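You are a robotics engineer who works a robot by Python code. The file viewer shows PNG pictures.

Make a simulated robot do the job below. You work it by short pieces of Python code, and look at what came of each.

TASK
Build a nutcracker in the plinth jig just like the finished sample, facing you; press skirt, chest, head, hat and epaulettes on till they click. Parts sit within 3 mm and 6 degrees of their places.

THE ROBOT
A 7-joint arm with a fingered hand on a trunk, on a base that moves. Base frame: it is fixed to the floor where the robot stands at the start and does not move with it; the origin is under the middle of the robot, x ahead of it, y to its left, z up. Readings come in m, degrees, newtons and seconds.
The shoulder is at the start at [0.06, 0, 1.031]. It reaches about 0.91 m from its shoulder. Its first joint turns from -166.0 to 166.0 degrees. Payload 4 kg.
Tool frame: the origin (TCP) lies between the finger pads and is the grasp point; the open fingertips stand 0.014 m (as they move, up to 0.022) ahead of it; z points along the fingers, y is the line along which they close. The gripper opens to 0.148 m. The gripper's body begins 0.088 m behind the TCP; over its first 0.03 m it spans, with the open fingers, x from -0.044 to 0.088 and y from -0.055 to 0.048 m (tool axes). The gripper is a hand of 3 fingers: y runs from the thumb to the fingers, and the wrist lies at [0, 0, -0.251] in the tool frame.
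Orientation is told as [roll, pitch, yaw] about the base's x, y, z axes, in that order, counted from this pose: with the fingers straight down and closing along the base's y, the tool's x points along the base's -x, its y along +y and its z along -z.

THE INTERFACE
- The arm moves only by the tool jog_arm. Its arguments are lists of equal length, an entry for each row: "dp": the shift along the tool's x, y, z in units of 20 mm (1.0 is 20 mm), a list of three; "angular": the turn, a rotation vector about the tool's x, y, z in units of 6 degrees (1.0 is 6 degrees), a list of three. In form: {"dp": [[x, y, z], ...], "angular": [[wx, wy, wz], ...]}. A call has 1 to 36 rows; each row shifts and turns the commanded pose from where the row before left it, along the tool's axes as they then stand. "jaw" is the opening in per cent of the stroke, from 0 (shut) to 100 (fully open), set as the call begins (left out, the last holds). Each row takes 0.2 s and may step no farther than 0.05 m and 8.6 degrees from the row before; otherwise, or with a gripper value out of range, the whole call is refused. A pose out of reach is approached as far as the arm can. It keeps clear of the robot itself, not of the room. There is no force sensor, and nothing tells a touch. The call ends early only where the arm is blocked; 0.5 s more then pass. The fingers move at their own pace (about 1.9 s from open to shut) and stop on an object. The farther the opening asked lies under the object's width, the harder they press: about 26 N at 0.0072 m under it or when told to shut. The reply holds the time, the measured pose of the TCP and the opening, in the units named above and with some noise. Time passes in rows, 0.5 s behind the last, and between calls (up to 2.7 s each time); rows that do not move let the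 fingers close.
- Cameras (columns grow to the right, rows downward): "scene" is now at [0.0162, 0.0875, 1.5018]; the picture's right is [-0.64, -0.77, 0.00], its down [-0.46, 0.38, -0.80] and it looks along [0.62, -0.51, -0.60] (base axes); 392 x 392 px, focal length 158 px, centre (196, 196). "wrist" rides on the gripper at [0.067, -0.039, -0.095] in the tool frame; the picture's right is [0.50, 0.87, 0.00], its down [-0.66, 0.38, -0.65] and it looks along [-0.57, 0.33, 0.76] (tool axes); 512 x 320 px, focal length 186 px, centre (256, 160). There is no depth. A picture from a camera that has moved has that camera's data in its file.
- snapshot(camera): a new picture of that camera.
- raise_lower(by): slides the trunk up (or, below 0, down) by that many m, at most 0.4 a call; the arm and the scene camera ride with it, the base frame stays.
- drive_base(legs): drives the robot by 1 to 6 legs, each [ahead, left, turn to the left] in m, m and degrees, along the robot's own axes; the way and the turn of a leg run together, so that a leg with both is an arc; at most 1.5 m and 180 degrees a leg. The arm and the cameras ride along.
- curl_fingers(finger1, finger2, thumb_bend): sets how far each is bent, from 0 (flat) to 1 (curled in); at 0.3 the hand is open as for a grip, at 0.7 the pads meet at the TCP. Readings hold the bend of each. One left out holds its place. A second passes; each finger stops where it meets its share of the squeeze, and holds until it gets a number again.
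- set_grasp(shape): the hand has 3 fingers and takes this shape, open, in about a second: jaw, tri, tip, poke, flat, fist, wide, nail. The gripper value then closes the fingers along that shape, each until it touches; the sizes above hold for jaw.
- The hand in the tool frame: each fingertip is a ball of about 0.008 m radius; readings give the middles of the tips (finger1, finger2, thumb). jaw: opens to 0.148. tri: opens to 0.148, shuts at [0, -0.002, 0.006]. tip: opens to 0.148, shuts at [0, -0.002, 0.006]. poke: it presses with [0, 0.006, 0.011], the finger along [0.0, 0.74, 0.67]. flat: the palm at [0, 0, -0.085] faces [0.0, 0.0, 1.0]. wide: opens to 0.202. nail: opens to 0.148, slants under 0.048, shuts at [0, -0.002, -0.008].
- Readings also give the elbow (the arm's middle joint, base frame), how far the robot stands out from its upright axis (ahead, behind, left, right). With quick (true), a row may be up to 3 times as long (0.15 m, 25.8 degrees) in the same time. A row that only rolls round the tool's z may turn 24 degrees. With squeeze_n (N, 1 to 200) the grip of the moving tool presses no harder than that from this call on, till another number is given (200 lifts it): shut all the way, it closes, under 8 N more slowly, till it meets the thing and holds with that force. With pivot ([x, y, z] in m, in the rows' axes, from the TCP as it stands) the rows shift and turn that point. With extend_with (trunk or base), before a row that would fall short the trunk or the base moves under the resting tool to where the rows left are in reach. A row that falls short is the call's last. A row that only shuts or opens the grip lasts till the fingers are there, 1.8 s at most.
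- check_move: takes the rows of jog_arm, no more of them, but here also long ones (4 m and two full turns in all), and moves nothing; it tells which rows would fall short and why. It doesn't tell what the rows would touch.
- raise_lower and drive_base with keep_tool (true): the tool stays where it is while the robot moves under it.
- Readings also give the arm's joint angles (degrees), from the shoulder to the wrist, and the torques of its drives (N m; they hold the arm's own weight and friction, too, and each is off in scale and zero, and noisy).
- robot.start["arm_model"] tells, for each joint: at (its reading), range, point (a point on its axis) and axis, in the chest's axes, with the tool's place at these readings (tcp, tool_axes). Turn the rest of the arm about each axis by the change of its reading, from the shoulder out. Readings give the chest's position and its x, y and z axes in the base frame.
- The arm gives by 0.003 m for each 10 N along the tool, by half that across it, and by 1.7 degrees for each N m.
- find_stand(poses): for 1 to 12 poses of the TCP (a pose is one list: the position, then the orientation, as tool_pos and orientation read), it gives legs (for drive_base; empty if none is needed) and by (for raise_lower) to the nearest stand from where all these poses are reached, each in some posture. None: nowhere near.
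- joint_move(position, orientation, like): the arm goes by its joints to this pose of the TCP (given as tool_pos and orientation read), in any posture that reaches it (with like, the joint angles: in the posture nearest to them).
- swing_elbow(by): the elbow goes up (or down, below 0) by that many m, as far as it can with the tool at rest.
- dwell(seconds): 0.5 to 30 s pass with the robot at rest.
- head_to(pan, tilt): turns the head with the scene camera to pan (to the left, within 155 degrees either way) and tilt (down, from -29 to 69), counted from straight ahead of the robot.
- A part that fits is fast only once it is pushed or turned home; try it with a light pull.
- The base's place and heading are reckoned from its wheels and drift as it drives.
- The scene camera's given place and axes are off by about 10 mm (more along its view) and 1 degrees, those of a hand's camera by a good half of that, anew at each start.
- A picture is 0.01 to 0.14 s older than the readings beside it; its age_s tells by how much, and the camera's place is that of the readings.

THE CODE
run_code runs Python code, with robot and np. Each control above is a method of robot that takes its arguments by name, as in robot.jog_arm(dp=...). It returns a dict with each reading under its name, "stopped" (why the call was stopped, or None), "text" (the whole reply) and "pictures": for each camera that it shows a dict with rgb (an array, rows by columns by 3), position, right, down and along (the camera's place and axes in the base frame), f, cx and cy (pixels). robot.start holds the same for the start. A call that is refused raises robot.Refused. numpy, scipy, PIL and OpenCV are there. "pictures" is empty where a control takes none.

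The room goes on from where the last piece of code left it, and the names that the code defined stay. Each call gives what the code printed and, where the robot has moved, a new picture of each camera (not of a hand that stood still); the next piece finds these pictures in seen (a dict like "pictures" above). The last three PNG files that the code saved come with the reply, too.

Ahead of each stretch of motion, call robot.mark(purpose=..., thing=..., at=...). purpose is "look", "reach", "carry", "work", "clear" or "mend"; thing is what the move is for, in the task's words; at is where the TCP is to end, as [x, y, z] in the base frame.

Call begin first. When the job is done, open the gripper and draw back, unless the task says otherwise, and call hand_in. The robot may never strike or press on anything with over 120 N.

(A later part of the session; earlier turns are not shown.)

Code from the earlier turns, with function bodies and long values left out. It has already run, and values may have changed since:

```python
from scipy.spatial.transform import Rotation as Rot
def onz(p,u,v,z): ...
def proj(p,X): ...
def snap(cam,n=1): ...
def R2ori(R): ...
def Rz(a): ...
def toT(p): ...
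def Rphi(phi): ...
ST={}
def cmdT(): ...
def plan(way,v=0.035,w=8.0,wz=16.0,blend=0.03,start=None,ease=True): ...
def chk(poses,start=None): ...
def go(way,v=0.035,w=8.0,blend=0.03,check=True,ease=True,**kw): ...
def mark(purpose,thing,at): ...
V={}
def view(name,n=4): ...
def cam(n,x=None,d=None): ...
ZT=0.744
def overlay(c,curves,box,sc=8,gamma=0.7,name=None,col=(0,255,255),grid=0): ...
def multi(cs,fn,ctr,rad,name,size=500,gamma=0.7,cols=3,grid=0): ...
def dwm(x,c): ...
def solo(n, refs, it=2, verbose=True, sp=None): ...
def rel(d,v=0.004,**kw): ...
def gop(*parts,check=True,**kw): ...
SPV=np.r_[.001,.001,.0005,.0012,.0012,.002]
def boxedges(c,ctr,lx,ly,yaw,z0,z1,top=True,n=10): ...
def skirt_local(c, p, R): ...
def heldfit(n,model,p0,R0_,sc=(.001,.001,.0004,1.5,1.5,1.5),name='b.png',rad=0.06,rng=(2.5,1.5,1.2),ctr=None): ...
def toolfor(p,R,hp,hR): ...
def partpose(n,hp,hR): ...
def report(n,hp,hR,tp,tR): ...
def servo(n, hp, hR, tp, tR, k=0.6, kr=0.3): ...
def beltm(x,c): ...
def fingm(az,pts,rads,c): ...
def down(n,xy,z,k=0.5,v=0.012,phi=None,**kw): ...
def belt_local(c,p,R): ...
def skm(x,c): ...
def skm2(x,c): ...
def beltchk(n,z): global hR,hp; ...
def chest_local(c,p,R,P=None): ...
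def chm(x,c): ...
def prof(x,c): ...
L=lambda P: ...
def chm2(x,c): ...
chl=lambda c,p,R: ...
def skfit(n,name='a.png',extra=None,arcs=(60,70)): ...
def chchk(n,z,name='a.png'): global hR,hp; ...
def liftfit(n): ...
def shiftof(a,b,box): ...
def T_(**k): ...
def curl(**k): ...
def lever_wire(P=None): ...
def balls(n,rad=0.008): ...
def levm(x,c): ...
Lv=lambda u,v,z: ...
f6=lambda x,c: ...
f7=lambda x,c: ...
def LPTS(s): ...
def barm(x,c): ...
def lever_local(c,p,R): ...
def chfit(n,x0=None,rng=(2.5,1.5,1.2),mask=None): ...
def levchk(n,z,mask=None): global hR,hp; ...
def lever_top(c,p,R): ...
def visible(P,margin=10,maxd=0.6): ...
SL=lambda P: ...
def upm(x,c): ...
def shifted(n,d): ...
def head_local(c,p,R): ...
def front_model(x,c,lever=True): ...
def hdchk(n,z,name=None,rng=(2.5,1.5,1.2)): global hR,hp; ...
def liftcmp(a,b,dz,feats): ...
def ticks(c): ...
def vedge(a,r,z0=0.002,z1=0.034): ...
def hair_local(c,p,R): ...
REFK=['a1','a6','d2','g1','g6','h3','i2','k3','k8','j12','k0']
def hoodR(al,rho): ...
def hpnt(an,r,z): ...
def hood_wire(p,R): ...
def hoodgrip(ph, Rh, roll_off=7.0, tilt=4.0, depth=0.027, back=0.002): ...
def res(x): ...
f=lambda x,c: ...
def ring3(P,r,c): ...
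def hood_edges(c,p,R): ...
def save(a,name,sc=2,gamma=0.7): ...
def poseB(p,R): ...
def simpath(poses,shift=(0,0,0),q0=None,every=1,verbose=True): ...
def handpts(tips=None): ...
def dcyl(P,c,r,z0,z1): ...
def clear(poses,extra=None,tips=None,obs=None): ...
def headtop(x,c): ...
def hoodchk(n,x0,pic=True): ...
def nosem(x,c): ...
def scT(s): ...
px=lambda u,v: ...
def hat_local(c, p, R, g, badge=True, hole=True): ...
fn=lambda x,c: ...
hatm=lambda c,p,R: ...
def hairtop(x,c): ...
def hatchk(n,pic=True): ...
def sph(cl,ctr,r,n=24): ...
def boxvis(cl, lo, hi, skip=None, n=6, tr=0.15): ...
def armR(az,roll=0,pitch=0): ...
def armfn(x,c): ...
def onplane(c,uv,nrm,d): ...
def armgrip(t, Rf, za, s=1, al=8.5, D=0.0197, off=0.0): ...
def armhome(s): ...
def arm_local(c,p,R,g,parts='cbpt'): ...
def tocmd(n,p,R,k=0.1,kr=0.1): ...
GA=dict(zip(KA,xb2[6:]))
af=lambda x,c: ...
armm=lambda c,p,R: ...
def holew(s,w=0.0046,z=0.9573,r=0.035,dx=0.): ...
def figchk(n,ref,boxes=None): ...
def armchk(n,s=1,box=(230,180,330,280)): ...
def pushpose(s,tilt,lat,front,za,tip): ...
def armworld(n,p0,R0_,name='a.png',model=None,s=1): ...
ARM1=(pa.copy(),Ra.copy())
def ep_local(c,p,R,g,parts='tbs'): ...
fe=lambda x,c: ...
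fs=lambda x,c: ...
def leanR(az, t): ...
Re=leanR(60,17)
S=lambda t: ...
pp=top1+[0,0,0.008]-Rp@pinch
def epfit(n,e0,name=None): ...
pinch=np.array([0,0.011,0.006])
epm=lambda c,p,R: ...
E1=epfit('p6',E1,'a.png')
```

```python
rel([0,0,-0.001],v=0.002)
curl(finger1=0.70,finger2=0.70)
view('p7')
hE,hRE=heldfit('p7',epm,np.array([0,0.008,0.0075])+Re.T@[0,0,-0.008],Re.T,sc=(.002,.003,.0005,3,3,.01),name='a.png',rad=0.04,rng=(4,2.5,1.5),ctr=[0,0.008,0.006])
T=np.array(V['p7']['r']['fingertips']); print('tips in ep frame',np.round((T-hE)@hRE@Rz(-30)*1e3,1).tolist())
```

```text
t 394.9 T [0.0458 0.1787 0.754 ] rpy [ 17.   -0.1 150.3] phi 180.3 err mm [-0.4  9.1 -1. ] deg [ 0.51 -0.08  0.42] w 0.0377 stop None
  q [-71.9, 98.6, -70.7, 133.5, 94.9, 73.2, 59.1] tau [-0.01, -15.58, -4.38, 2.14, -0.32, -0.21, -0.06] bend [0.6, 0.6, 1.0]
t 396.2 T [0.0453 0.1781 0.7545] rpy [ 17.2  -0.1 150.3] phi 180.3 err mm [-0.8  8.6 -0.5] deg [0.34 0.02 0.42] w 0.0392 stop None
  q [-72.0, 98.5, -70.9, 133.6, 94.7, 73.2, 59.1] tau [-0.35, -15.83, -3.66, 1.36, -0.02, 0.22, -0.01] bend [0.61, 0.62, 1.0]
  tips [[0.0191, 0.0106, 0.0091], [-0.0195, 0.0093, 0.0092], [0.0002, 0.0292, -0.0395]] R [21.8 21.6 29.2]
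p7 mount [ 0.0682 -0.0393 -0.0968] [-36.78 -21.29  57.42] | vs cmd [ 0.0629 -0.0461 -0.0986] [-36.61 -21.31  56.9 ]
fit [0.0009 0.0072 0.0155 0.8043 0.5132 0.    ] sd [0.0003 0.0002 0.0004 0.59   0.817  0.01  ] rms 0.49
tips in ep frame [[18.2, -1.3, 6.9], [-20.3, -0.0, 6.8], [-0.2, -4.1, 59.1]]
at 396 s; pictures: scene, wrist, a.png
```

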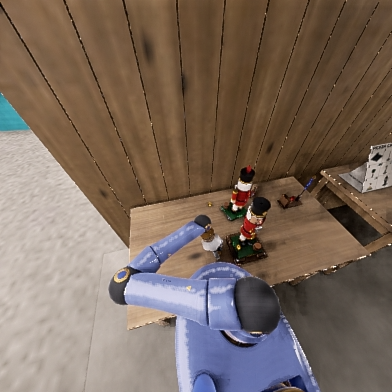

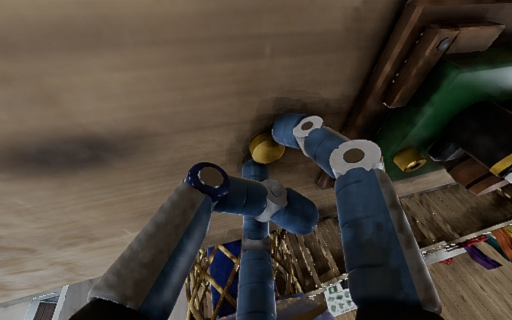

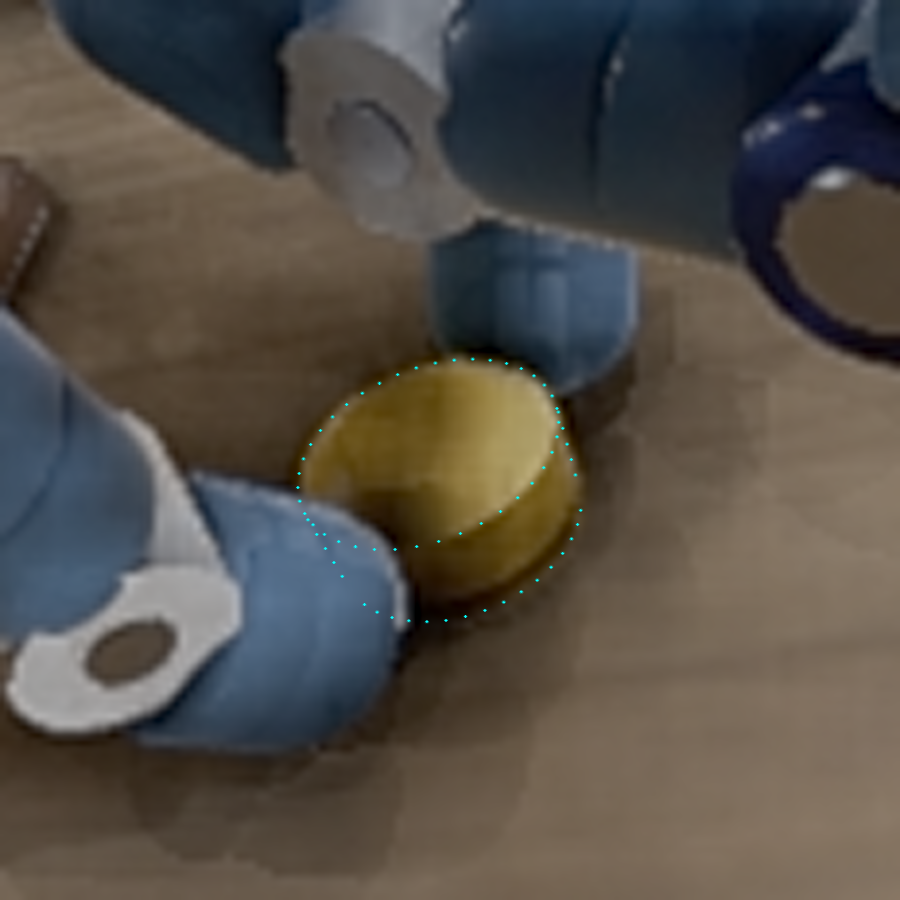

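```python
mark('carry','epaulette',pp)
c0=cmdT()[0]
gop(([(c0+[0,0,0.004],None)],dict(v=0.001)),([(c0+[0,0,0.025],None)],dict(v=0.008)))
view('p8')
hE,hRE=heldfit('p8',epm,hE+[0,0,-0.002],hRE,sc=(.002,.003,.002,6,6,.01),name='a.png',rad=0.04,rng=(4,2.5,1.5),ctr=[0,0.008,0.006])
T=np.array(V['p8']['r']['fingertips']); print(T,'tips in ep frame',np.round((T-hE)@hRE@Rz(-30)*1e3,1).tolist(),'axis in tool',hRE[:,2])
```

```text
t 398.6 T [0.0459 0.1764 0.7797] rpy [ 17.    0.  150.3] phi 180.3 err mm [-0.3  6.9 -0.3] deg [ 0.46 -0.17  0.42] w 0.0415 stop None
  q [-72.0, 96.8, -74.7, 135.1, 91.3, 74.9, 58.1] tau [-0.25, -15.31, -4.34, 1.34, -0.4, -0.22, 0.01] bend [0.61, 0.61, 1.0]
p8 mount [ 0.0676 -0.0394 -0.0961] [-36.93 -21.42  57.37] | vs cmd [ 0.0636 -0.0447 -0.098 ] [-36.53 -21.46  56.86]
fit [ 0.0001  0.0066  0.018   1.6531  0.4149 -0.    ] sd [0.0005 0.0004 0.0007 1.0383 0.9378 0.01  ] rms 0.66
[[ 0.0182  0.01    0.0115]
 [-0.0186  0.0101  0.0105]
 [ 0.0002  0.0292 -0.0395]] tips in ep frame [[18.2, -1.1, 6.9], [-18.6, -0.7, 8.5], [1.0, -2.1, 61.7]] axis in tool [-0.0154  0.3331 -0.9428]
at 399 s; pictures: scene, wrist, a.png
```

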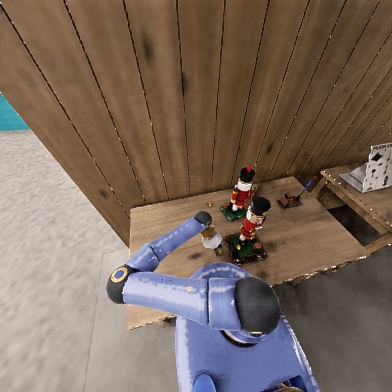

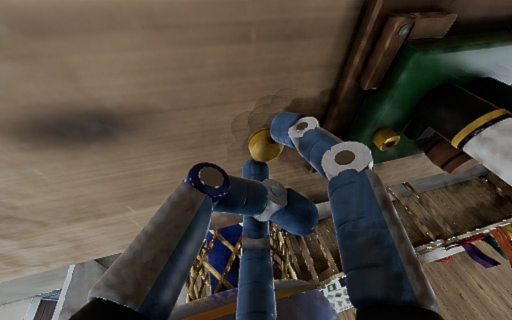

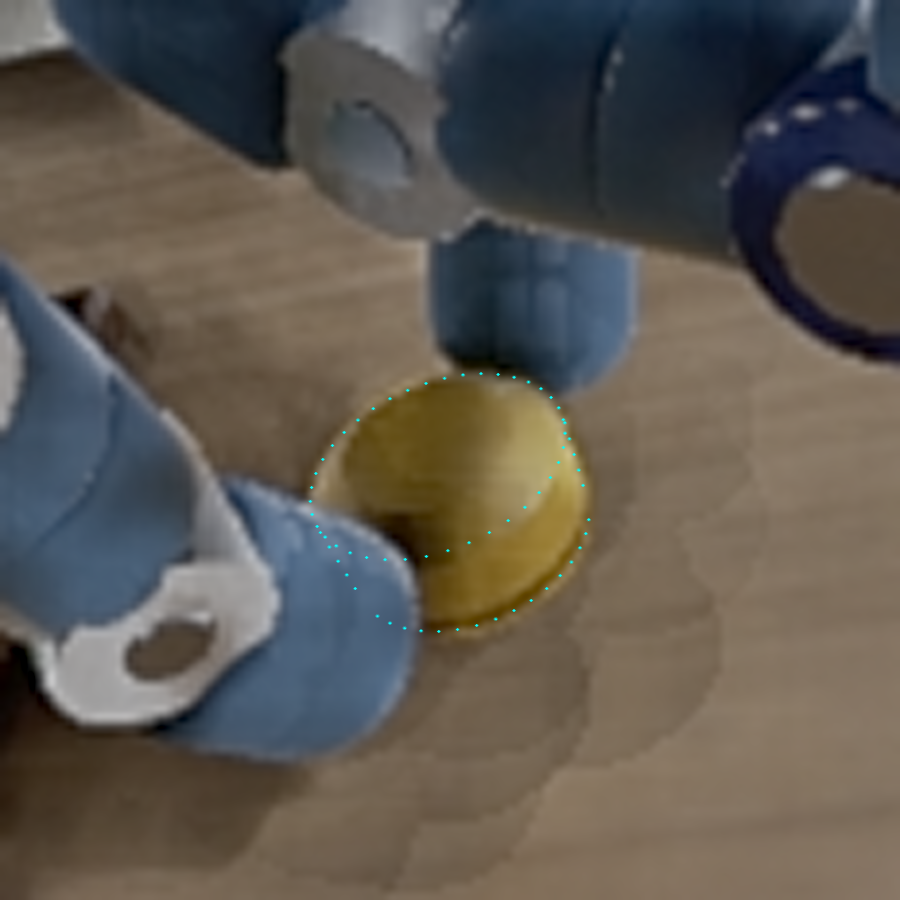

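```python
def eptarget(arm,hE,hRE,az,up=0.):
    # tool pose with the epaulette on the arm's axis, thumb side toward azimuth az
    z=arm[1][:,2]; R=leanR(az,0); a=R@hRE[:,2]; v_=np.cross(a,z); Q=Rot.from_rotvec(v_/np.linalg.norm(v_)*np.arcsin(np.linalg.norm(v_))).as_matrix(); R=Q@R
    return arm[0]+z*(0.0122+up)-R@hE,R
pp,Rp=eptarget(ARM1,hE,hRE,-89.3); print(pp,R2ori(Rp))
c0,R1=cmdT(); hv=pp+[0,-0.026,0.02]
way2=[(c0+[0.003,0.003,0.10],R1),((0.05,0.17,1.11),Rphi(-120)),((0.055,0.03,1.175),Rphi(-45)),((0.057,-0.085,1.14),leanR(-115,15)),(hv+[0,-0.006,0.04],Rp),(hv,Rp)]
ps2=plan(way2,v=0.035,w=8); print(len(ps2),chk(ps2)); clear(ps2,tips=[[0.018,0.01,0.011],[-0.018,0.01,0.011],[0,-0.002,-0.005]])
go(way2,v=0.035,w=8); print('elbow',toT(np.array(ST['r']['elbow'])))
view('p9'); solo('p9',REFK+['n5','n10','o6','o11'],sp=SPV*3)
c=cam('p9'); p_,R_=partpose('p9',hE,hRE)
overlay(c,epm(c,p_,R_)+arm_local(c,*ARM1,GA,'ct'),(130,60,390,260),5,name='a.png');
```

```text
[ 0.0575 -0.0434  0.983 ] [21.6995 -1.7758  0.6328]
33 every row is in reach
   body (0.0343, 32, [0.018, 0.01, 0.011])
   head (0.0323, 32, [-0.018, 0.01, 0.011])
   beard (0.0523, 32, [0.018, 0.01, 0.011])
   handle (0.0534, 32, [-0.018, 0.01, 0.011])
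   sample (0.0884, 32, [-0.041, 0.023, -0.035])
   sample top (0.1067, 32, [-0.041, 0.023, -0.035])
   hat (0.0354, 32, [-0.032, 0.018, -0.012])
   arm1 (0.0178, 32, [0.018, 0.01, 0.011])
   jig (0.0305, 0, [0.018, 0.01, 0.011])
t 405.7 T [ 0.0591 -0.0632  0.9987] rpy [22.5 -2.   0.7] phi 30.7 err mm [ 1.6  6.3 -4.3] deg [ 0.8  -0.21  0.12] w 0.0401 stop None
  q [-82.8, -40.5, -119.2, 101.8, -17.1, 70.8, -121.9] tau [0.14, 17.43, 3.11, -4.62, 0.4, 0.19, -0.02] bend [0.62, 0.63, 1.0]
elbow [-0.2153 -0.0261  1.3558]
p9 mount [ 0.0664 -0.0378 -0.0963] [-36.99 -21.51  57.31] | vs cmd [ 0.0651 -0.0351 -0.0891] [-37.83 -21.21  57.29]
p9 matches [('a1', 58), ('a6', 76), ('d2', 78), ('g1', 22), ('g6', 57), ('h3', 51), ('i2', 26), ('k3', 34), ('k8', 40), ('j12', 52), ('k0', 51), ('n5', 35), ('n10', 35), ('o6', 38), ('o11', 59)] d [-2.04  1.18  0.13] [-0.09  0.01 -0.28] rms 0.12 pose [ 0.0574 -0.0618  0.9996]
at 406 s; pictures: scene, wrist, a.png
```

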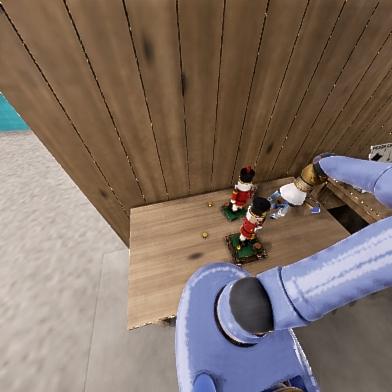

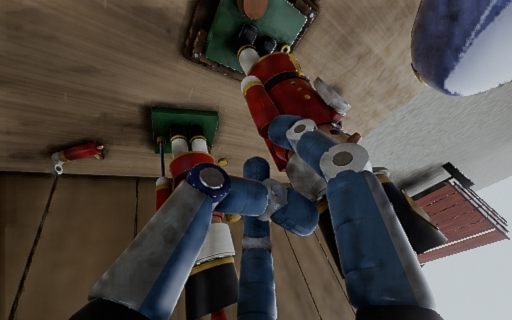

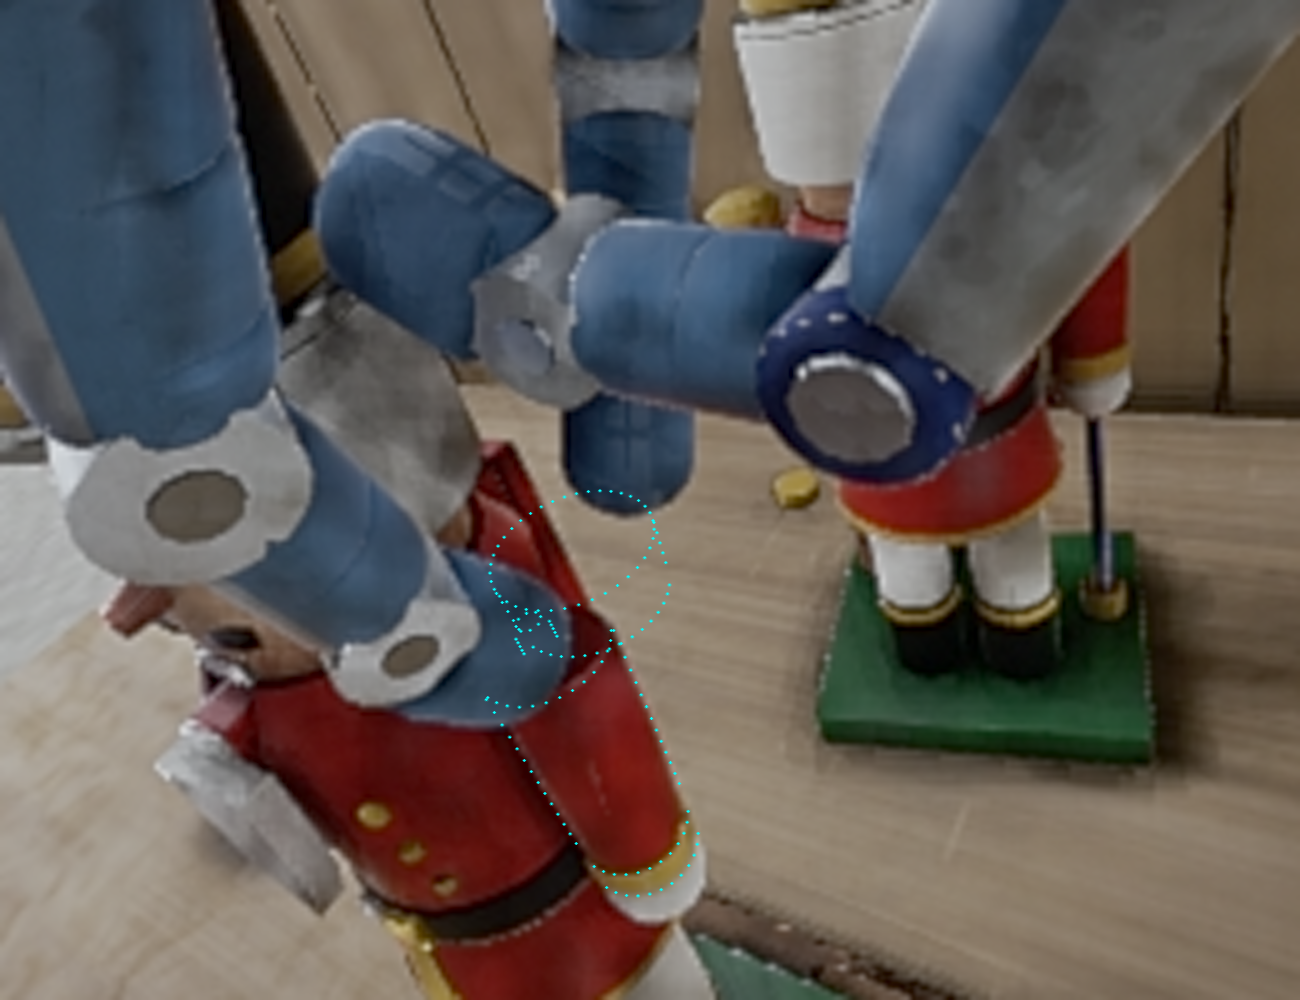

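```python
print(ST['r']['text'])
s=snap('scene',4); c=scT(s); save(s['rgb'][190:270,170:290],'a.png',9)
u0=proj(c,E1+[0,0,0.008]); print('was at px',u0,' other',proj(c,[0.355,0.105,ZT+0.008]))
a=s['rgb'].astype(float); yel=(a[...,0]+a[...,1])/2-a[...,2]
for (u,v) in((205,235),(209,204)):
    w=np.maximum(yel[v-5:v+6,u-5:u+6]-np.median(yel[v-8:v+9,u-8:u+9])-15,0); g=np.mgrid[-5:6,-5:6]
    uv=(u+.5+(w*g[1]).sum()/w.sum(),v+.5+(w*g[0]).sum()/w.sum()); print(uv,onz(c,*uv,ZT+0.008))
print(visible(E1+[0,0.03,0.006])[:30])
```

```text
time_s: 405.7
tool_pos: [0.5295, -0.5167, 0.9987]
orientation: [22.5, -2.0, -17.1]
grip_width: 0.0401
shape: fingers
bend: [0.62, 0.63, 1.0]
fingertips: [[0.0163, 0.009, 0.0103], [-0.0168, 0.0093, 0.0088], [0.0002, 0.0292, -0.0395]]
joint angles: [-82.8, -40.5, -119.2, 101.8, -17.1, 70.8, -121.9]
joint torques: [0.14, 17.43, 3.11, -4.62, 0.4, 0.19, -0.02]
elbow: [0.2796, -0.3974, 1.3558]
joints allow a turn about the tool's z of: [310.0, -80.0]
trunk travel left (down, up): [-0.548, 0.042]
robot x, y, heading: [0.2877, -0.1582, -17.2]
stands out: [0.391, 0.328, 0.32, 0.431]
chest position: [0.2868, -0.1558, 1.1125]
chest axes: [[0.9552, -0.296, 0.0], [0.296, 0.9552, 0.0001], [0.0, 0.0, 1.0]]
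head pan, tilt: [-15.0, 48.0]
was at px [212.9609 253.3709]  other [206.7036 205.2959]
(np.float64(204.88523878437047), np.float64(234.7903039073806)) [0.1525 0.1775 0.7503]
(np.float64(209.91496201052016), np.float64(204.26504967855055)) [0.358  0.0818 0.7503]
[(0.126, 'p5'), (0.127, 'p3'), (0.127, 'p4'), (0.127, 'p6'), (0.128, 'p7'), (0.129, 'p2'), (0.14, 'g4'), (0.143, 'p8'), (0.153, 'p0'), (0.154, 'p1'), (0.168, 'g3'), (0.211, 'l1'), (0.212, 'l2'), (0.219, 'd5'), (0.219, 'g1'), (0.225, 'a11'), (0.226, 'a12'), (0.23, 'a10'), (0.233, 'a9'), (0.244, 'l0'), (0.258, 'a7'), (0.261, 'i5'), (0.262, 'i8'), (0.262, 'o10'), (0.264, 'i4'), (0.264, 'i6'), (0.265, 'h6'), (0.265, 'i7'), (0.269, 'k2'), (0.285, 'i3')]
at 406 s; pictures: a.png
```

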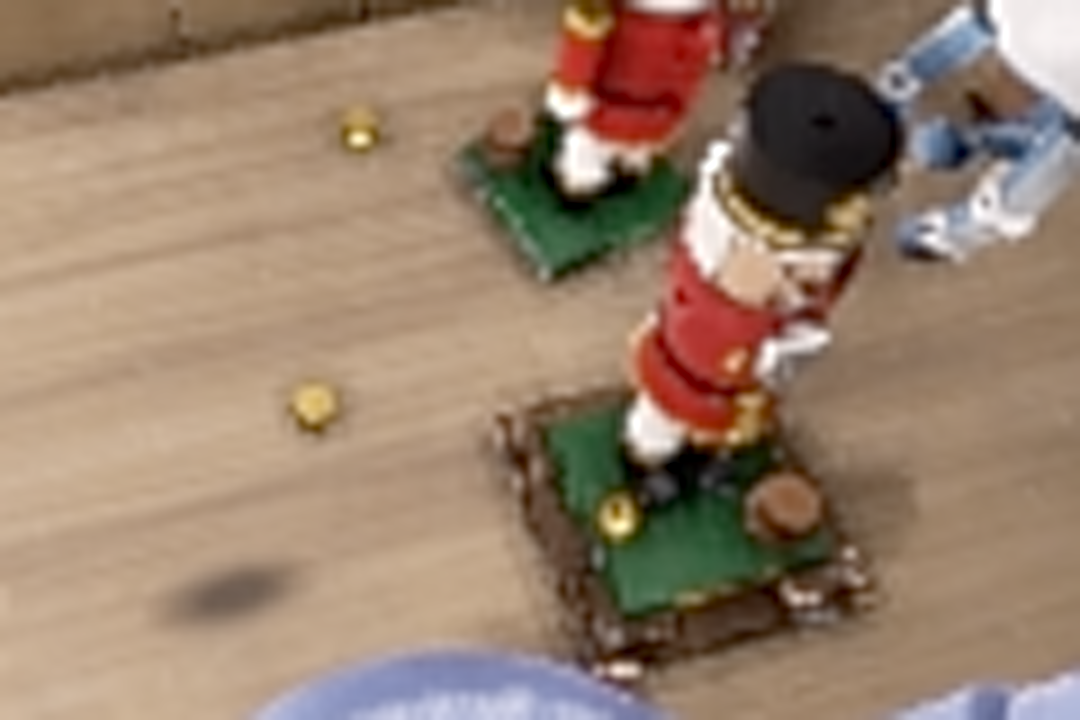

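```python
mark('mend','epaulette',[0.15,0.20,0.755])
curl(finger1=0.70,finger2=0.70)
view('p10'); save(V['p10']['rgb'][40:260,130:390],'a.png',4)
```

```text
t 406.9 T [ 0.0593 -0.0634  0.999 ] rpy [22.4 -2.   0.6] phi 30.6 err mm [ 1.7  6.  -4. ] deg [ 0.7  -0.22  0.02] w 0.0361 stop None
  q [-82.8, -40.4, -119.1, 101.8, -17.1, 70.7, -121.9] tau [-0.14, 16.71, 2.93, -4.85, 0.31, 0.31, -0.03] bend [0.69, 0.69, 1.0]
  tips [[0.007, 0.004, 0.0056], [-0.0077, 0.0044, 0.0062], [-0.0002, 0.0266, -0.0392]] R [ 8.1  8.9 26.6]
p10 mount [ 0.0665 -0.0379 -0.0963] [-37.02 -21.48  57.26] | vs cmd [ 0.0651 -0.0351 -0.0896] [-37.78 -21.3   57.29]
at 407 s; pictures: scene, wrist, a.png
```

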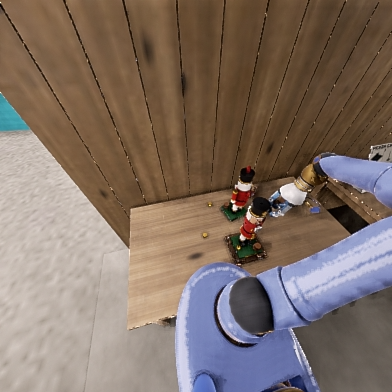

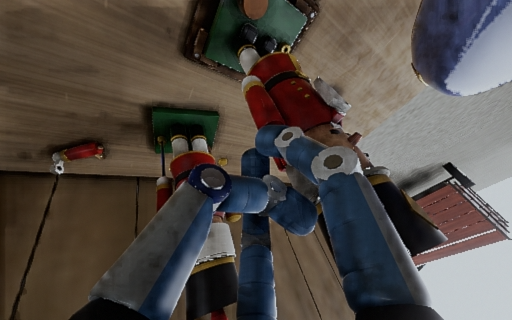

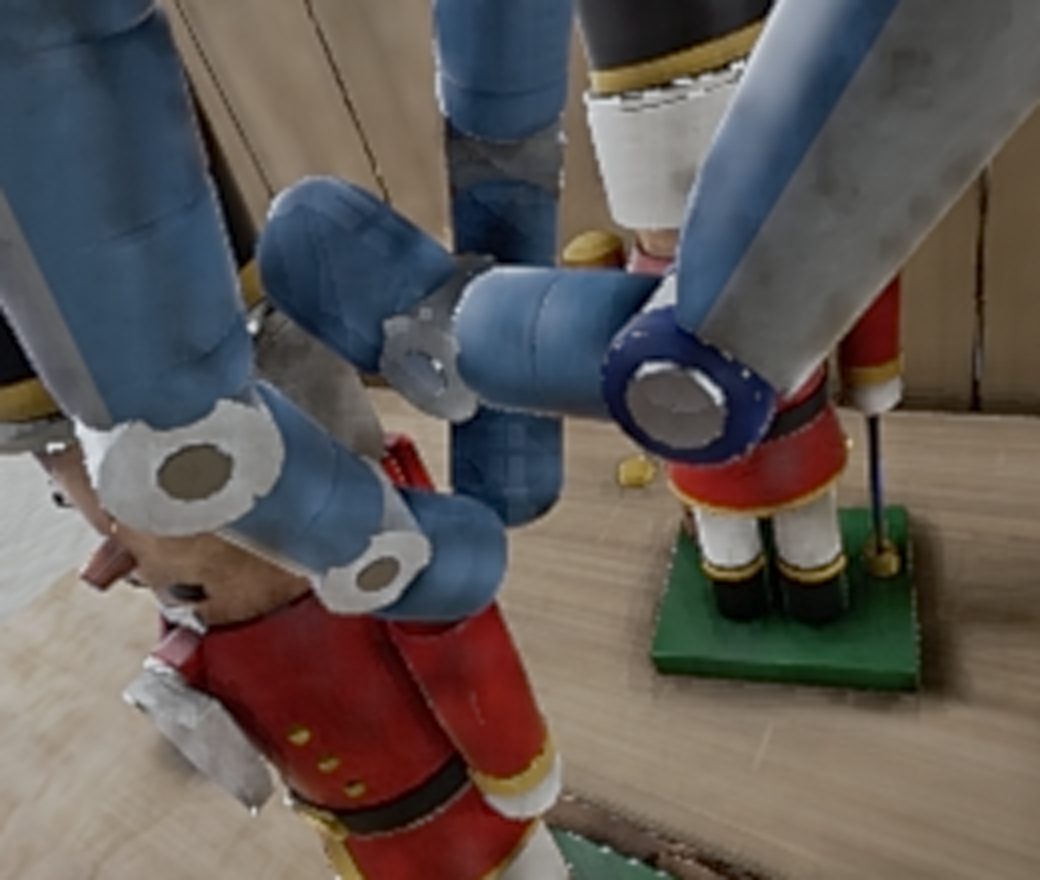

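```python
E1=np.array([0.150,0.200,ZT]); Re=leanR(-89.3,17)
hov=E1+[0,0,0.008+0.05]-Re@pinch
c0,R1=cmdT()
way=[(c0+[0,-0.012,0.07],R1),((0.06,-0.06,1.15),leanR(-89,12)),((0.09,0.06,1.17),leanR(-89,8)),((0.14,0.20,1.10),leanR(-89,10))]
rest=[((0.148,0.205,0.92),Re),(hov+[0,-0.004,0],Re)]
ps=plan(way+rest,v=0.035,w=7); print(len(ps),chk(ps)); clear(ps,tips=[[0.007,0.004,0.006],[-0.007,0.004,0.006],[0,-0.002,-0.005]])
go(way,v=0.035,w=7); print('elbow',toT(np.array(ST['r']['elbow'])))
ps=plan(rest,v=0.035,w=7); print(chk(ps)); simpath(ps,every=3);
view('q0'); multi(['q0'],None,E1,0.05,'a.png',size=700)
```

```text
23 every row is in reach
   body (0.0434, 22, [0.067, -0.039, -0.105])
   head (0.0405, 0, [-0.021, 0.012, -0.012])
   beard (0.0701, 0, [0.007, 0.004, 0.006])
   handle (0.0527, 22, [0.0, 0.0, -0.225])
   sample (0.0568, 22, [0.0, 0.0, -0.225])
   sample top (0.0795, 22, [0.0, 0.0, -0.245])
   hat (0.0394, 0, [-0.021, 0.012, -0.012])
   arm1 (0.0381, 0, [0.007, 0.004, 0.006])
   jig (0.0688, 22, [0.0, -0.036, -0.035])
t 410.4 T [0.1379 0.2048 1.0995] rpy [10.4 -0.1  1.1] phi 31.1 err mm [-2.1  4.8 -0.5] deg [ 0.4  -0.09  0.13] w 0.0399 stop None
  q [-65.0, 13.3, -81.9, 111.6, 24.4, 71.3, -116.6] tau [-0.15, -6.6, -1.22, -6.13, 0.2, 0.05, -0.06] bend [0.69, 0.7, 1.0]
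elbow [-0.1543  0.2669  1.4387]
every row is in reach
0 [0.141 0.2   1.083] [ -60   16  -78  113   28   70 -120] e 0.0 elbow [-0.141  0.276  1.435] wrist [0.142 0.154 1.329]
3 [0.145 0.203 0.989] [ -43   27  -65  120   44   62 -136] e 0.0 elbow [-0.08   0.297  1.407] wrist [0.146 0.141 1.232]
6 [0.148 0.2   0.895] [ -30   39  -52  123   60   56 -152] e 0.0 elbow [-0.01   0.298  1.361] wrist [0.149 0.127 1.135]
9 [0.15  0.185 0.812] [ -21   51  -43  121   72   52 -164] e 0.0 elbow [0.045 0.286 1.306] wrist [0.151 0.112 1.052]
10 [0.15  0.184 0.803] [ -20   52  -42  120   73   51 -166] e 0.0 elbow [0.05  0.284 1.299] wrist [0.151 0.11  1.043]
q0 mount [ 0.0676 -0.0371 -0.0954] [-36.9  -21.36  57.13] | vs cmd [ 0.0696 -0.0332 -0.0937] [-37.32 -21.19  57.07]
at 410 s; pictures: scene, wrist, a.png
```

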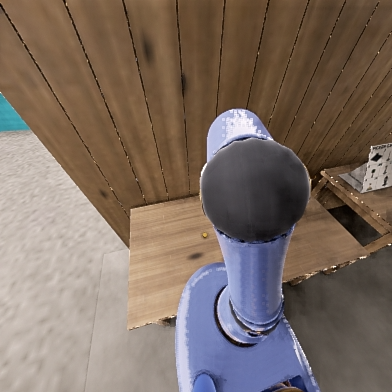

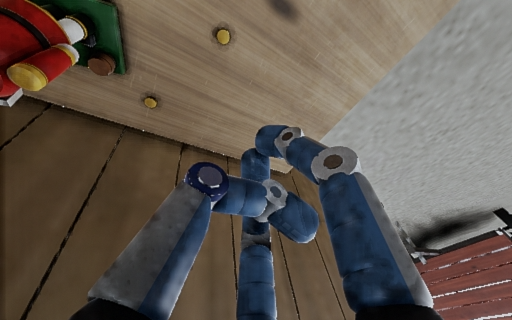

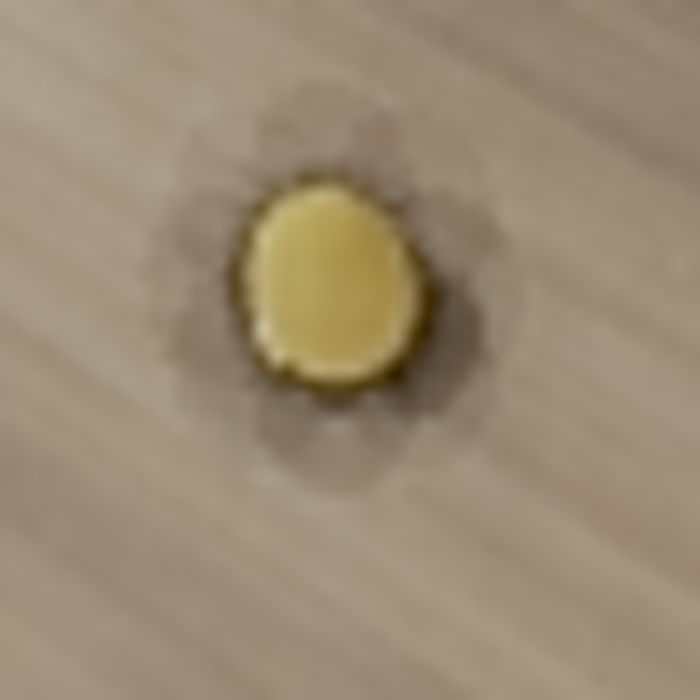

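```python
solo('q0',['k0','l0','l8','m0','g1','i2','h3','n5'],sp=SPV*3)
c=cam('q0'); u=proj(c,E1); hh=int(np.ceil(0.05*c['f']/((E1-c['position'])@c['along']))); uv=np.round(u)-hh+np.array([331,281])*2*hh/700
E1=epfit('q0',np.r_[onz(c,*uv,ZT+0.01)[:2],ZT])
Re=leanR(-103,17); pinch=np.array([0,0.0105,0.006])
curl(finger1=0.595,finger2=0.595)
pke=E1+[0,0,0.0102]-Re@pinch
rest=[(pke+[0,0.01,0.16],Re),(pke+[0.002,-0.005,0.022],Re)]
go(rest,v=0.035,w=7,squeeze_n=10); print('elbow',toT(np.array(ST['r']['elbow'])))
view('q1'); solo('q1',['q0','k0','l0','l8','m0','g1','i2'],sp=SPV*3); E1=epfit('q1',E1,'a.png')
```

```text
q0 matches [('k0', 133), ('l0', 63), ('l8', 60), ('m0', 93), ('g1', 66), ('i2', 49), ('h3', 50), ('n5', 58)] d [-1.11 -0.38 -0.35] [-0.03  0.   -0.19] rms 0.19 pose [0.1365 0.2052 1.0994]
fit [0.1529 0.2044] sd [0.0002 0.0002] rms 0.31
ep in tool [-15.4 -63.7 343.4] tips over table [352.4 351.9 404.4]
t 411.7 T [0.1379 0.2048 1.0995] rpy [10.2 -0.2  1.4] phi 31.4 err mm [-2.1  4.8 -0.5] deg [ 0.2  -0.2   0.43] w 0.0385 stop None
  q [-65.1, 13.2, -82.0, 111.7, 24.3, 71.3, -116.6] tau [-0.15, -6.1, -1.28, -6.29, 0.14, 0.16, -0.04] bend [0.65, 0.65, 1.0]
  tips [[0.017, 0.0095, 0.006], [-0.0154, 0.01, 0.0056], [0.0002, 0.027, -0.0424]] R [19.5 18.4 27. ]
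t 414.4 T [0.1529 0.1974 0.7764] rpy [ 17.5  -0.3 -12.6] phi 17.4 err mm [ 0.7  9.5 -0.7] deg [ 0.42 -0.4   0.43] w 0.0372 stop None
  q [-19.9, 54.4, -38.3, 122.9, 84.9, 47.7, -161.5] tau [-0.46, -19.75, -2.61, -1.63, 0.12, 0.36, -0.06] bend [0.59, 0.59, 1.0]
elbow [0.0587 0.2851 1.2867]
q1 mount [ 0.0663 -0.0381 -0.0953] [-36.95 -21.29  57.45] | vs cmd [ 0.0677 -0.0307 -0.0913] [-37.55 -21.02  57.05]
q1 matches [('q0', 44), ('k0', 44), ('l0', 22), ('l8', 24), ('m0', 26), ('g1', 8), ('i2', 8)] d [-1.06  0.79 -0.13] [-0.01  0.17 -0.14] rms 0.23 pose [0.1523 0.1984 0.7765]
fit [0.1532 0.2044] sd [0.0001 0.0001] rms 0.46
ep in tool [ 0.5 -2.  26.8] tips over table [32.4 32.7 78.6]
at 414 s; pictures: scene, wrist, a.png
```

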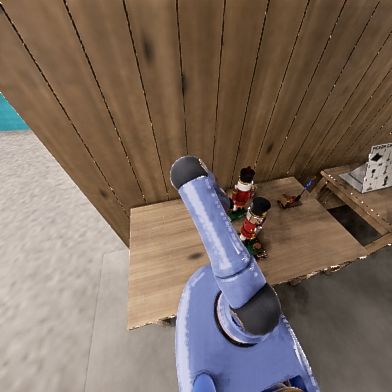

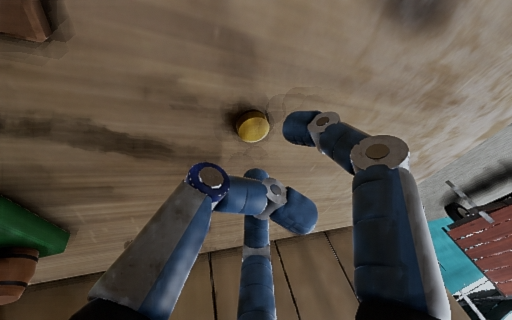

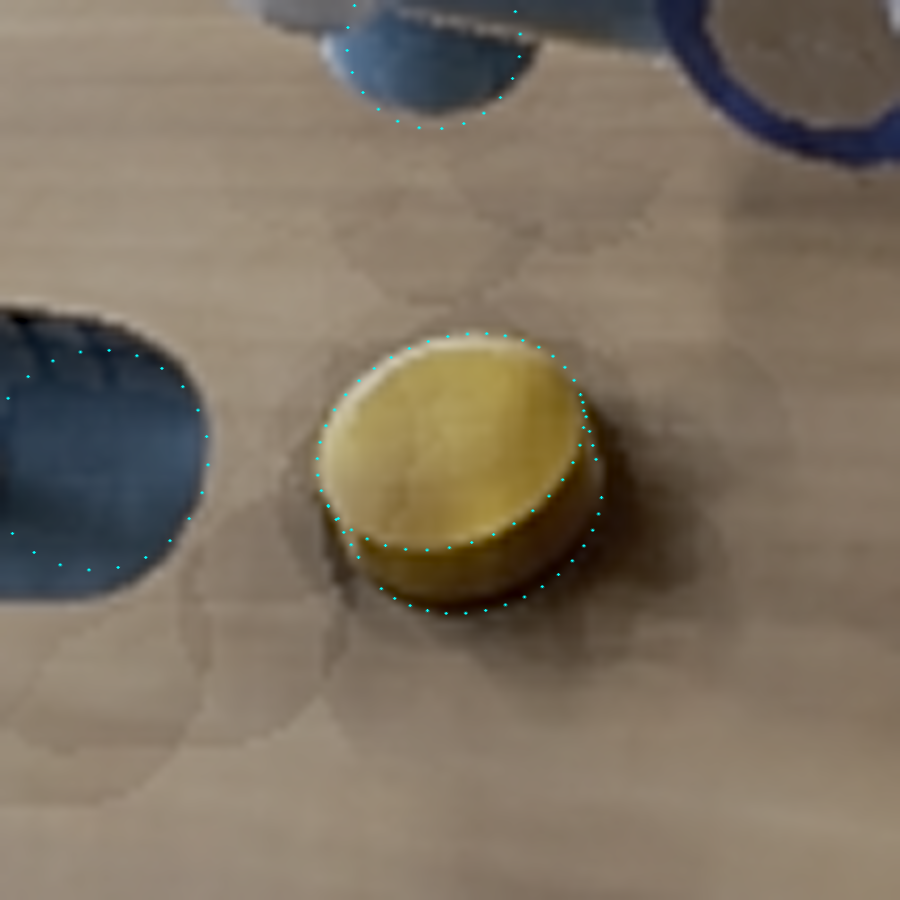

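```python
pke=E1+[0,0,0.0103]-Re@pinch
p_,R_=tocmd('q1',pke,Re,k=0,kr=0)
go([(p_+[0,0,0.010],R_),(p_,R_)],v=0.006,w=2,blend=0.003)
view('q2'); solo('q2',['q1','q0','k0','l0','l8','m0'],sp=SPV*3); E1=epfit('q2',E1,'a.png'); print(ST['r']['fingertips'])
```

```text
t 415.9 T [0.15   0.1912 0.7564] rpy [ 17.   -0.1 -13.1] phi 16.9 err mm [-0.5  8.7  0.5] deg [ 0.4  -0.3   0.17] w 0.0371 stop None
  q [-18.2, 57.2, -36.6, 122.1, 87.9, 46.7, -164.3] tau [-0.3, -20.24, -2.51, -1.37, 0.04, 0.47, -0.03] bend [0.59, 0.59, 1.0]
q2 mount [ 0.0669 -0.0387 -0.0946] [-36.95 -21.44  57.23] | vs cmd [ 0.0694 -0.0316 -0.0922] [-37.47 -21.27  57.09]
q2 matches [('q1', 25), ('q0', 24), ('k0', 28), ('l0', 11), ('l8', 20), ('m0', 16)] d [-0.35  1.02  0.6 ] [ 0.01  0.02 -0.16] rms 0.3 pose [0.1498 0.1922 0.7568]
fit [0.1532 0.2044] sd [0.0001 0.0001] rms 0.5
ep in tool [-0.5 10.1  9.9] tips over table [12.5 12.9 59. ]
[[0.0253, 0.0143, 0.0064], [-0.0253, 0.0146, 0.0062], [0.0003, 0.0288, -0.0377]]
at 416 s; pictures: scene, wrist, a.png
```

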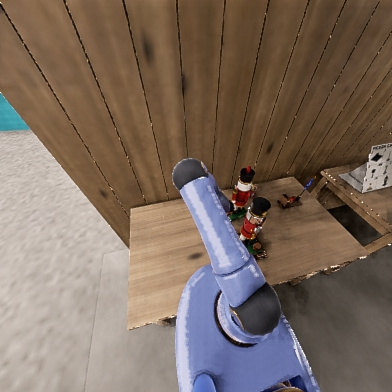

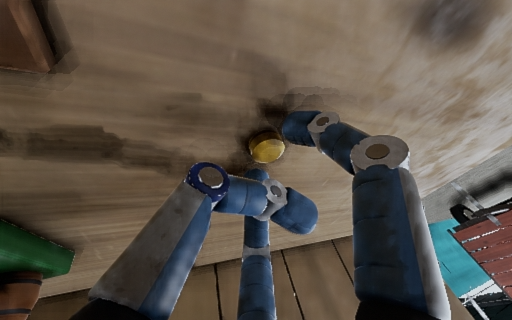

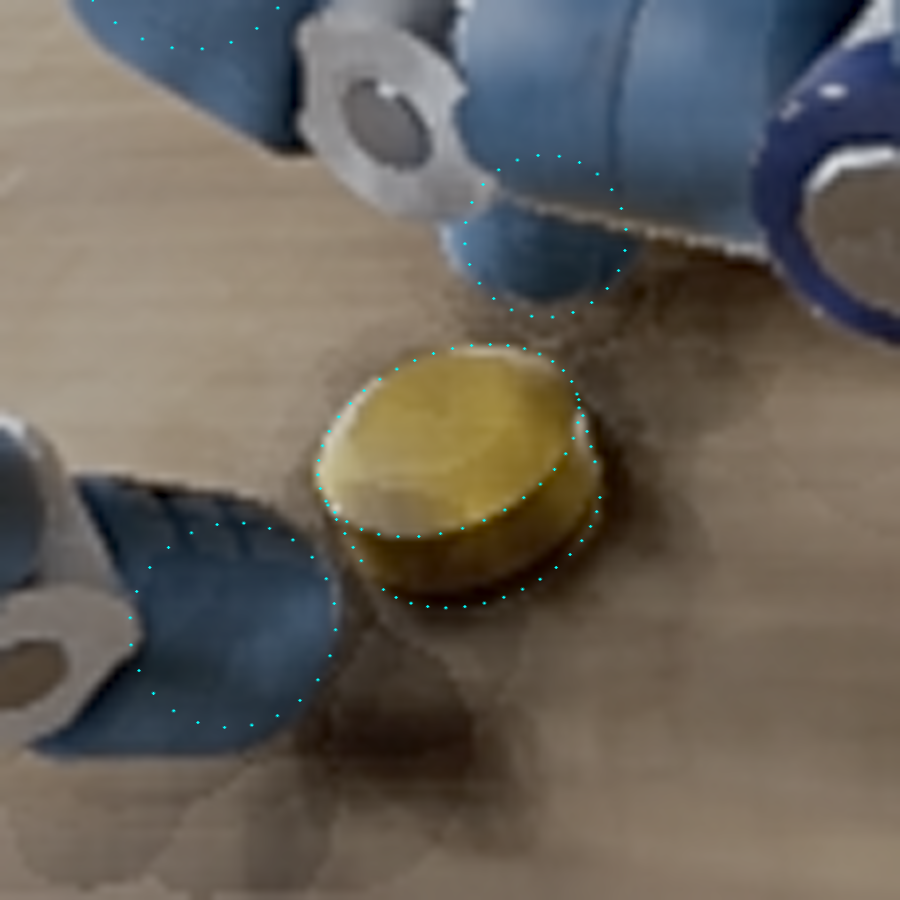

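```python
rel([0,0,-0.0018],v=0.002)
curl(finger1=0.70,finger2=0.70)
view('q3')
hE,hRE=heldfit('q3',epm,np.array([0,0.008,0.008])+Re.T@[0,0,-0.008],Re.T@Rz(-13),sc=(.002,.003,.0005,3,3,.01),name='a.png',rad=0.04,rng=(4,2.5,1.5),ctr=[0,0.008,0.006])
T=np.array(V['q3']['r']['fingertips']); print('tips in ep frame',np.round((T-hE)@hRE*1e3,1).tolist())
```

```text
t 417.0 T [0.1498 0.1902 0.7539] rpy [ 17.   -0.1 -13.1] phi 16.9 err mm [-0.7  7.7 -0.2] deg [ 0.4  -0.3   0.17] w 0.0372 stop None
  q [-17.9, 57.5, -36.3, 122.0, 88.3, 46.6, -164.6] tau [0.02, -20.19, -2.52, -1.32, -0.02, 0.61, -0.07] bend [0.59, 0.59, 1.0]
t 418.2 T [0.1494 0.1898 0.7566] rpy [ 17.1  -0.2 -13.1] phi 16.9 err mm [-1.1  7.4  2.5] deg [ 0.48 -0.42  0.17] w 0.0398 stop None
  q [-17.9, 57.3, -36.5, 122.0, 87.9, 46.8, -164.4] tau [-0.06, -18.0, -2.2, -1.47, 0.09, -0.18, -0.01] bend [0.61, 0.62, 1.0]
  tips [[0.0192, 0.0109, 0.0089], [-0.0179, 0.0094, 0.0093], [-0.0003, 0.0275, -0.0392]] R [22.1 20.2 27.5]
q3 mount [ 0.0667 -0.0371 -0.0929] [-36.92 -21.26  57.34] | vs cmd [ 0.0697 -0.031  -0.0927] [-37.58 -21.11  57.16]
fit [0.001  0.0073 0.0161 0.3515 1.0773 0.    ] sd [0.0003 0.0002 0.0004 0.6133 0.9868 0.01  ] rms 0.71
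tips in ep frame [[-18.3, 1.4, 7.6], [18.8, -0.1, 7.5], [0.3, 2.8, 58.8]]
at 418 s; pictures: scene, wrist, a.png
```

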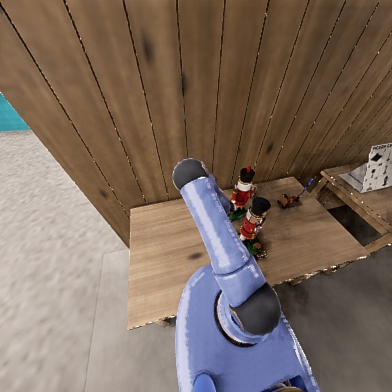

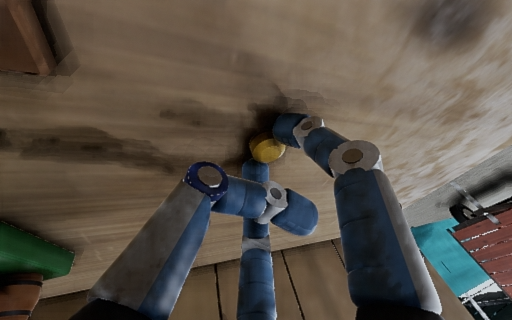

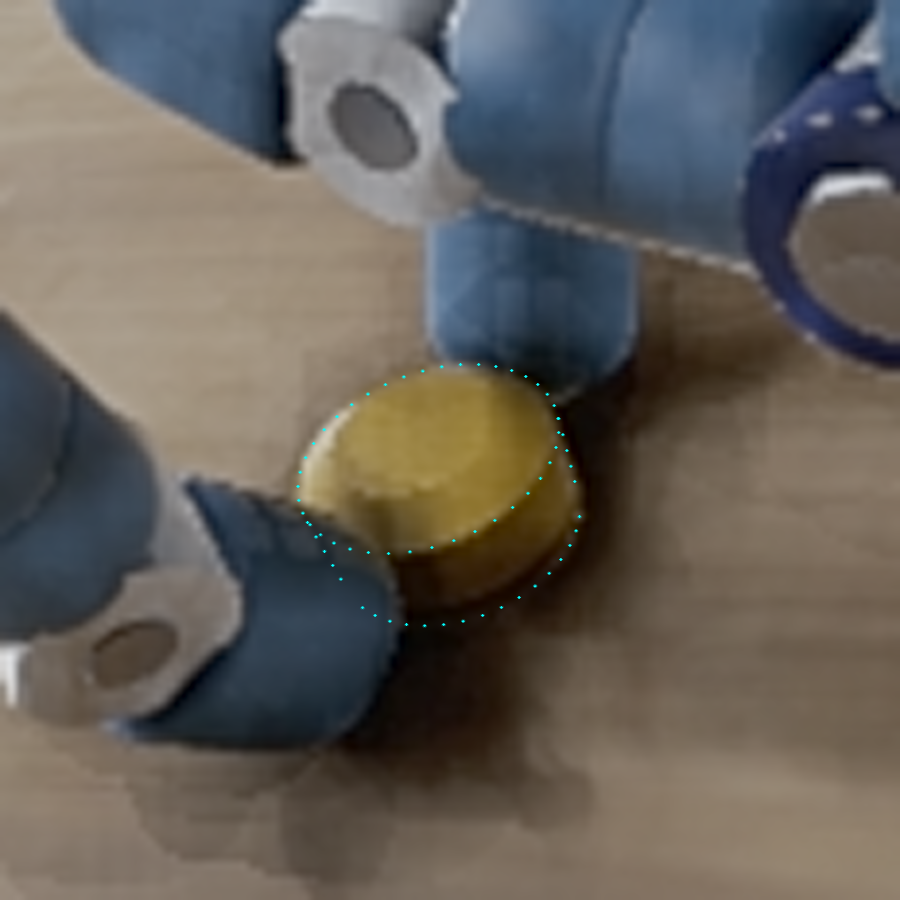

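```python
rel([0,0,0.007],v=0.0015,squeeze_n=12); print(ST['r']['fingertips'])
view('q4')
curl(finger1=0.70,finger2=0.70)
view('q5')
for n in('q4','q5'):
    hE,hRE=heldfit(n,epm,hE+[0,0,0.0],hRE,sc=(.002,.003,.003,6,6,.01),name='a.png' if n=='q4' else 'b.png',rad=0.04,rng=(4,2.5,1.5),ctr=[0,0.008,0.006])
    T=np.array(V[n]['r']['fingertips']); print('tips in ep frame',np.round((T-hE)@hRE*1e3,1).tolist(),'axis in tool',hRE[:,2])
```

```text
t 419.9 T [0.1514 0.1908 0.762 ] rpy [ 17.1  -0.2 -13. ] phi 17.0 err mm [0.9 8.3 0.9] deg [ 0.48 -0.42  0.27] w 0.0413 stop None
  q [-19.0, 56.9, -37.7, 122.3, 87.5, 47.5, -163.7] tau [-0.22, -19.93, -2.5, -1.54, -0.04, 0.41, -0.02] bend [0.6, 0.62, 1.0]
[[0.0207, 0.0107, 0.0106], [-0.0178, 0.01, 0.01], [-0.0003, 0.0275, -0.0392]]
q4 mount [ 0.0682 -0.0372 -0.0932] [-36.88 -21.47  57.4 ] | vs cmd [ 0.0693 -0.0302 -0.0911] [-37.54 -21.27  57.14]
t 421.1 T [0.1511 0.1908 0.7625] rpy [ 17.   -0.1 -13.1] phi 16.9 err mm [0.6 8.4 1.4] deg [ 0.4  -0.3   0.17] w 0.0412 stop None
  q [-18.9, 56.8, -37.7, 122.3, 87.4, 47.6, -163.6] tau [-0.1, -18.48, -2.46, -1.71, 0.01, 0.06, -0.03] bend [0.62, 0.64, 1.0]
  tips [[0.0183, 0.0089, 0.0099], [-0.0146, 0.0075, 0.0092], [-0.0003, 0.0275, -0.0392]] R [20.3 16.4 27.5]
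q5 mount [ 0.0675 -0.0378 -0.0942] [-37.04 -21.36  57.33] | vs cmd [ 0.0689 -0.0304 -0.0927] [-37.56 -21.19  57.19]
fit [ 0.0015  0.0065  0.0171 -0.2156 -4.9166 -0.    ] sd [0.0004 0.0003 0.0006 0.8291 0.9473 0.01  ] rms 0.54
tips in ep frame [[-18.7, 1.7, 8.7], [19.8, 1.6, 6.6], [5.6, 3.6, 59.7]] axis in tool [ 0.0639  0.2946 -0.9535]
fit [ 0.0001  0.0052  0.0194  2.7571 -4.5609 -0.    ] sd [0.0007 0.0004 0.001  1.2983 1.5612 0.01  ] rms 0.62
tips in ep frame [[-16.6, -0.5, 12.7], [16.1, -0.6, 8.3], [9.1, 1.2, 62.1]] axis in tool [ 0.139   0.34   -0.9301]
at 421 s; pictures: scene, wrist, a.png, b.png
```

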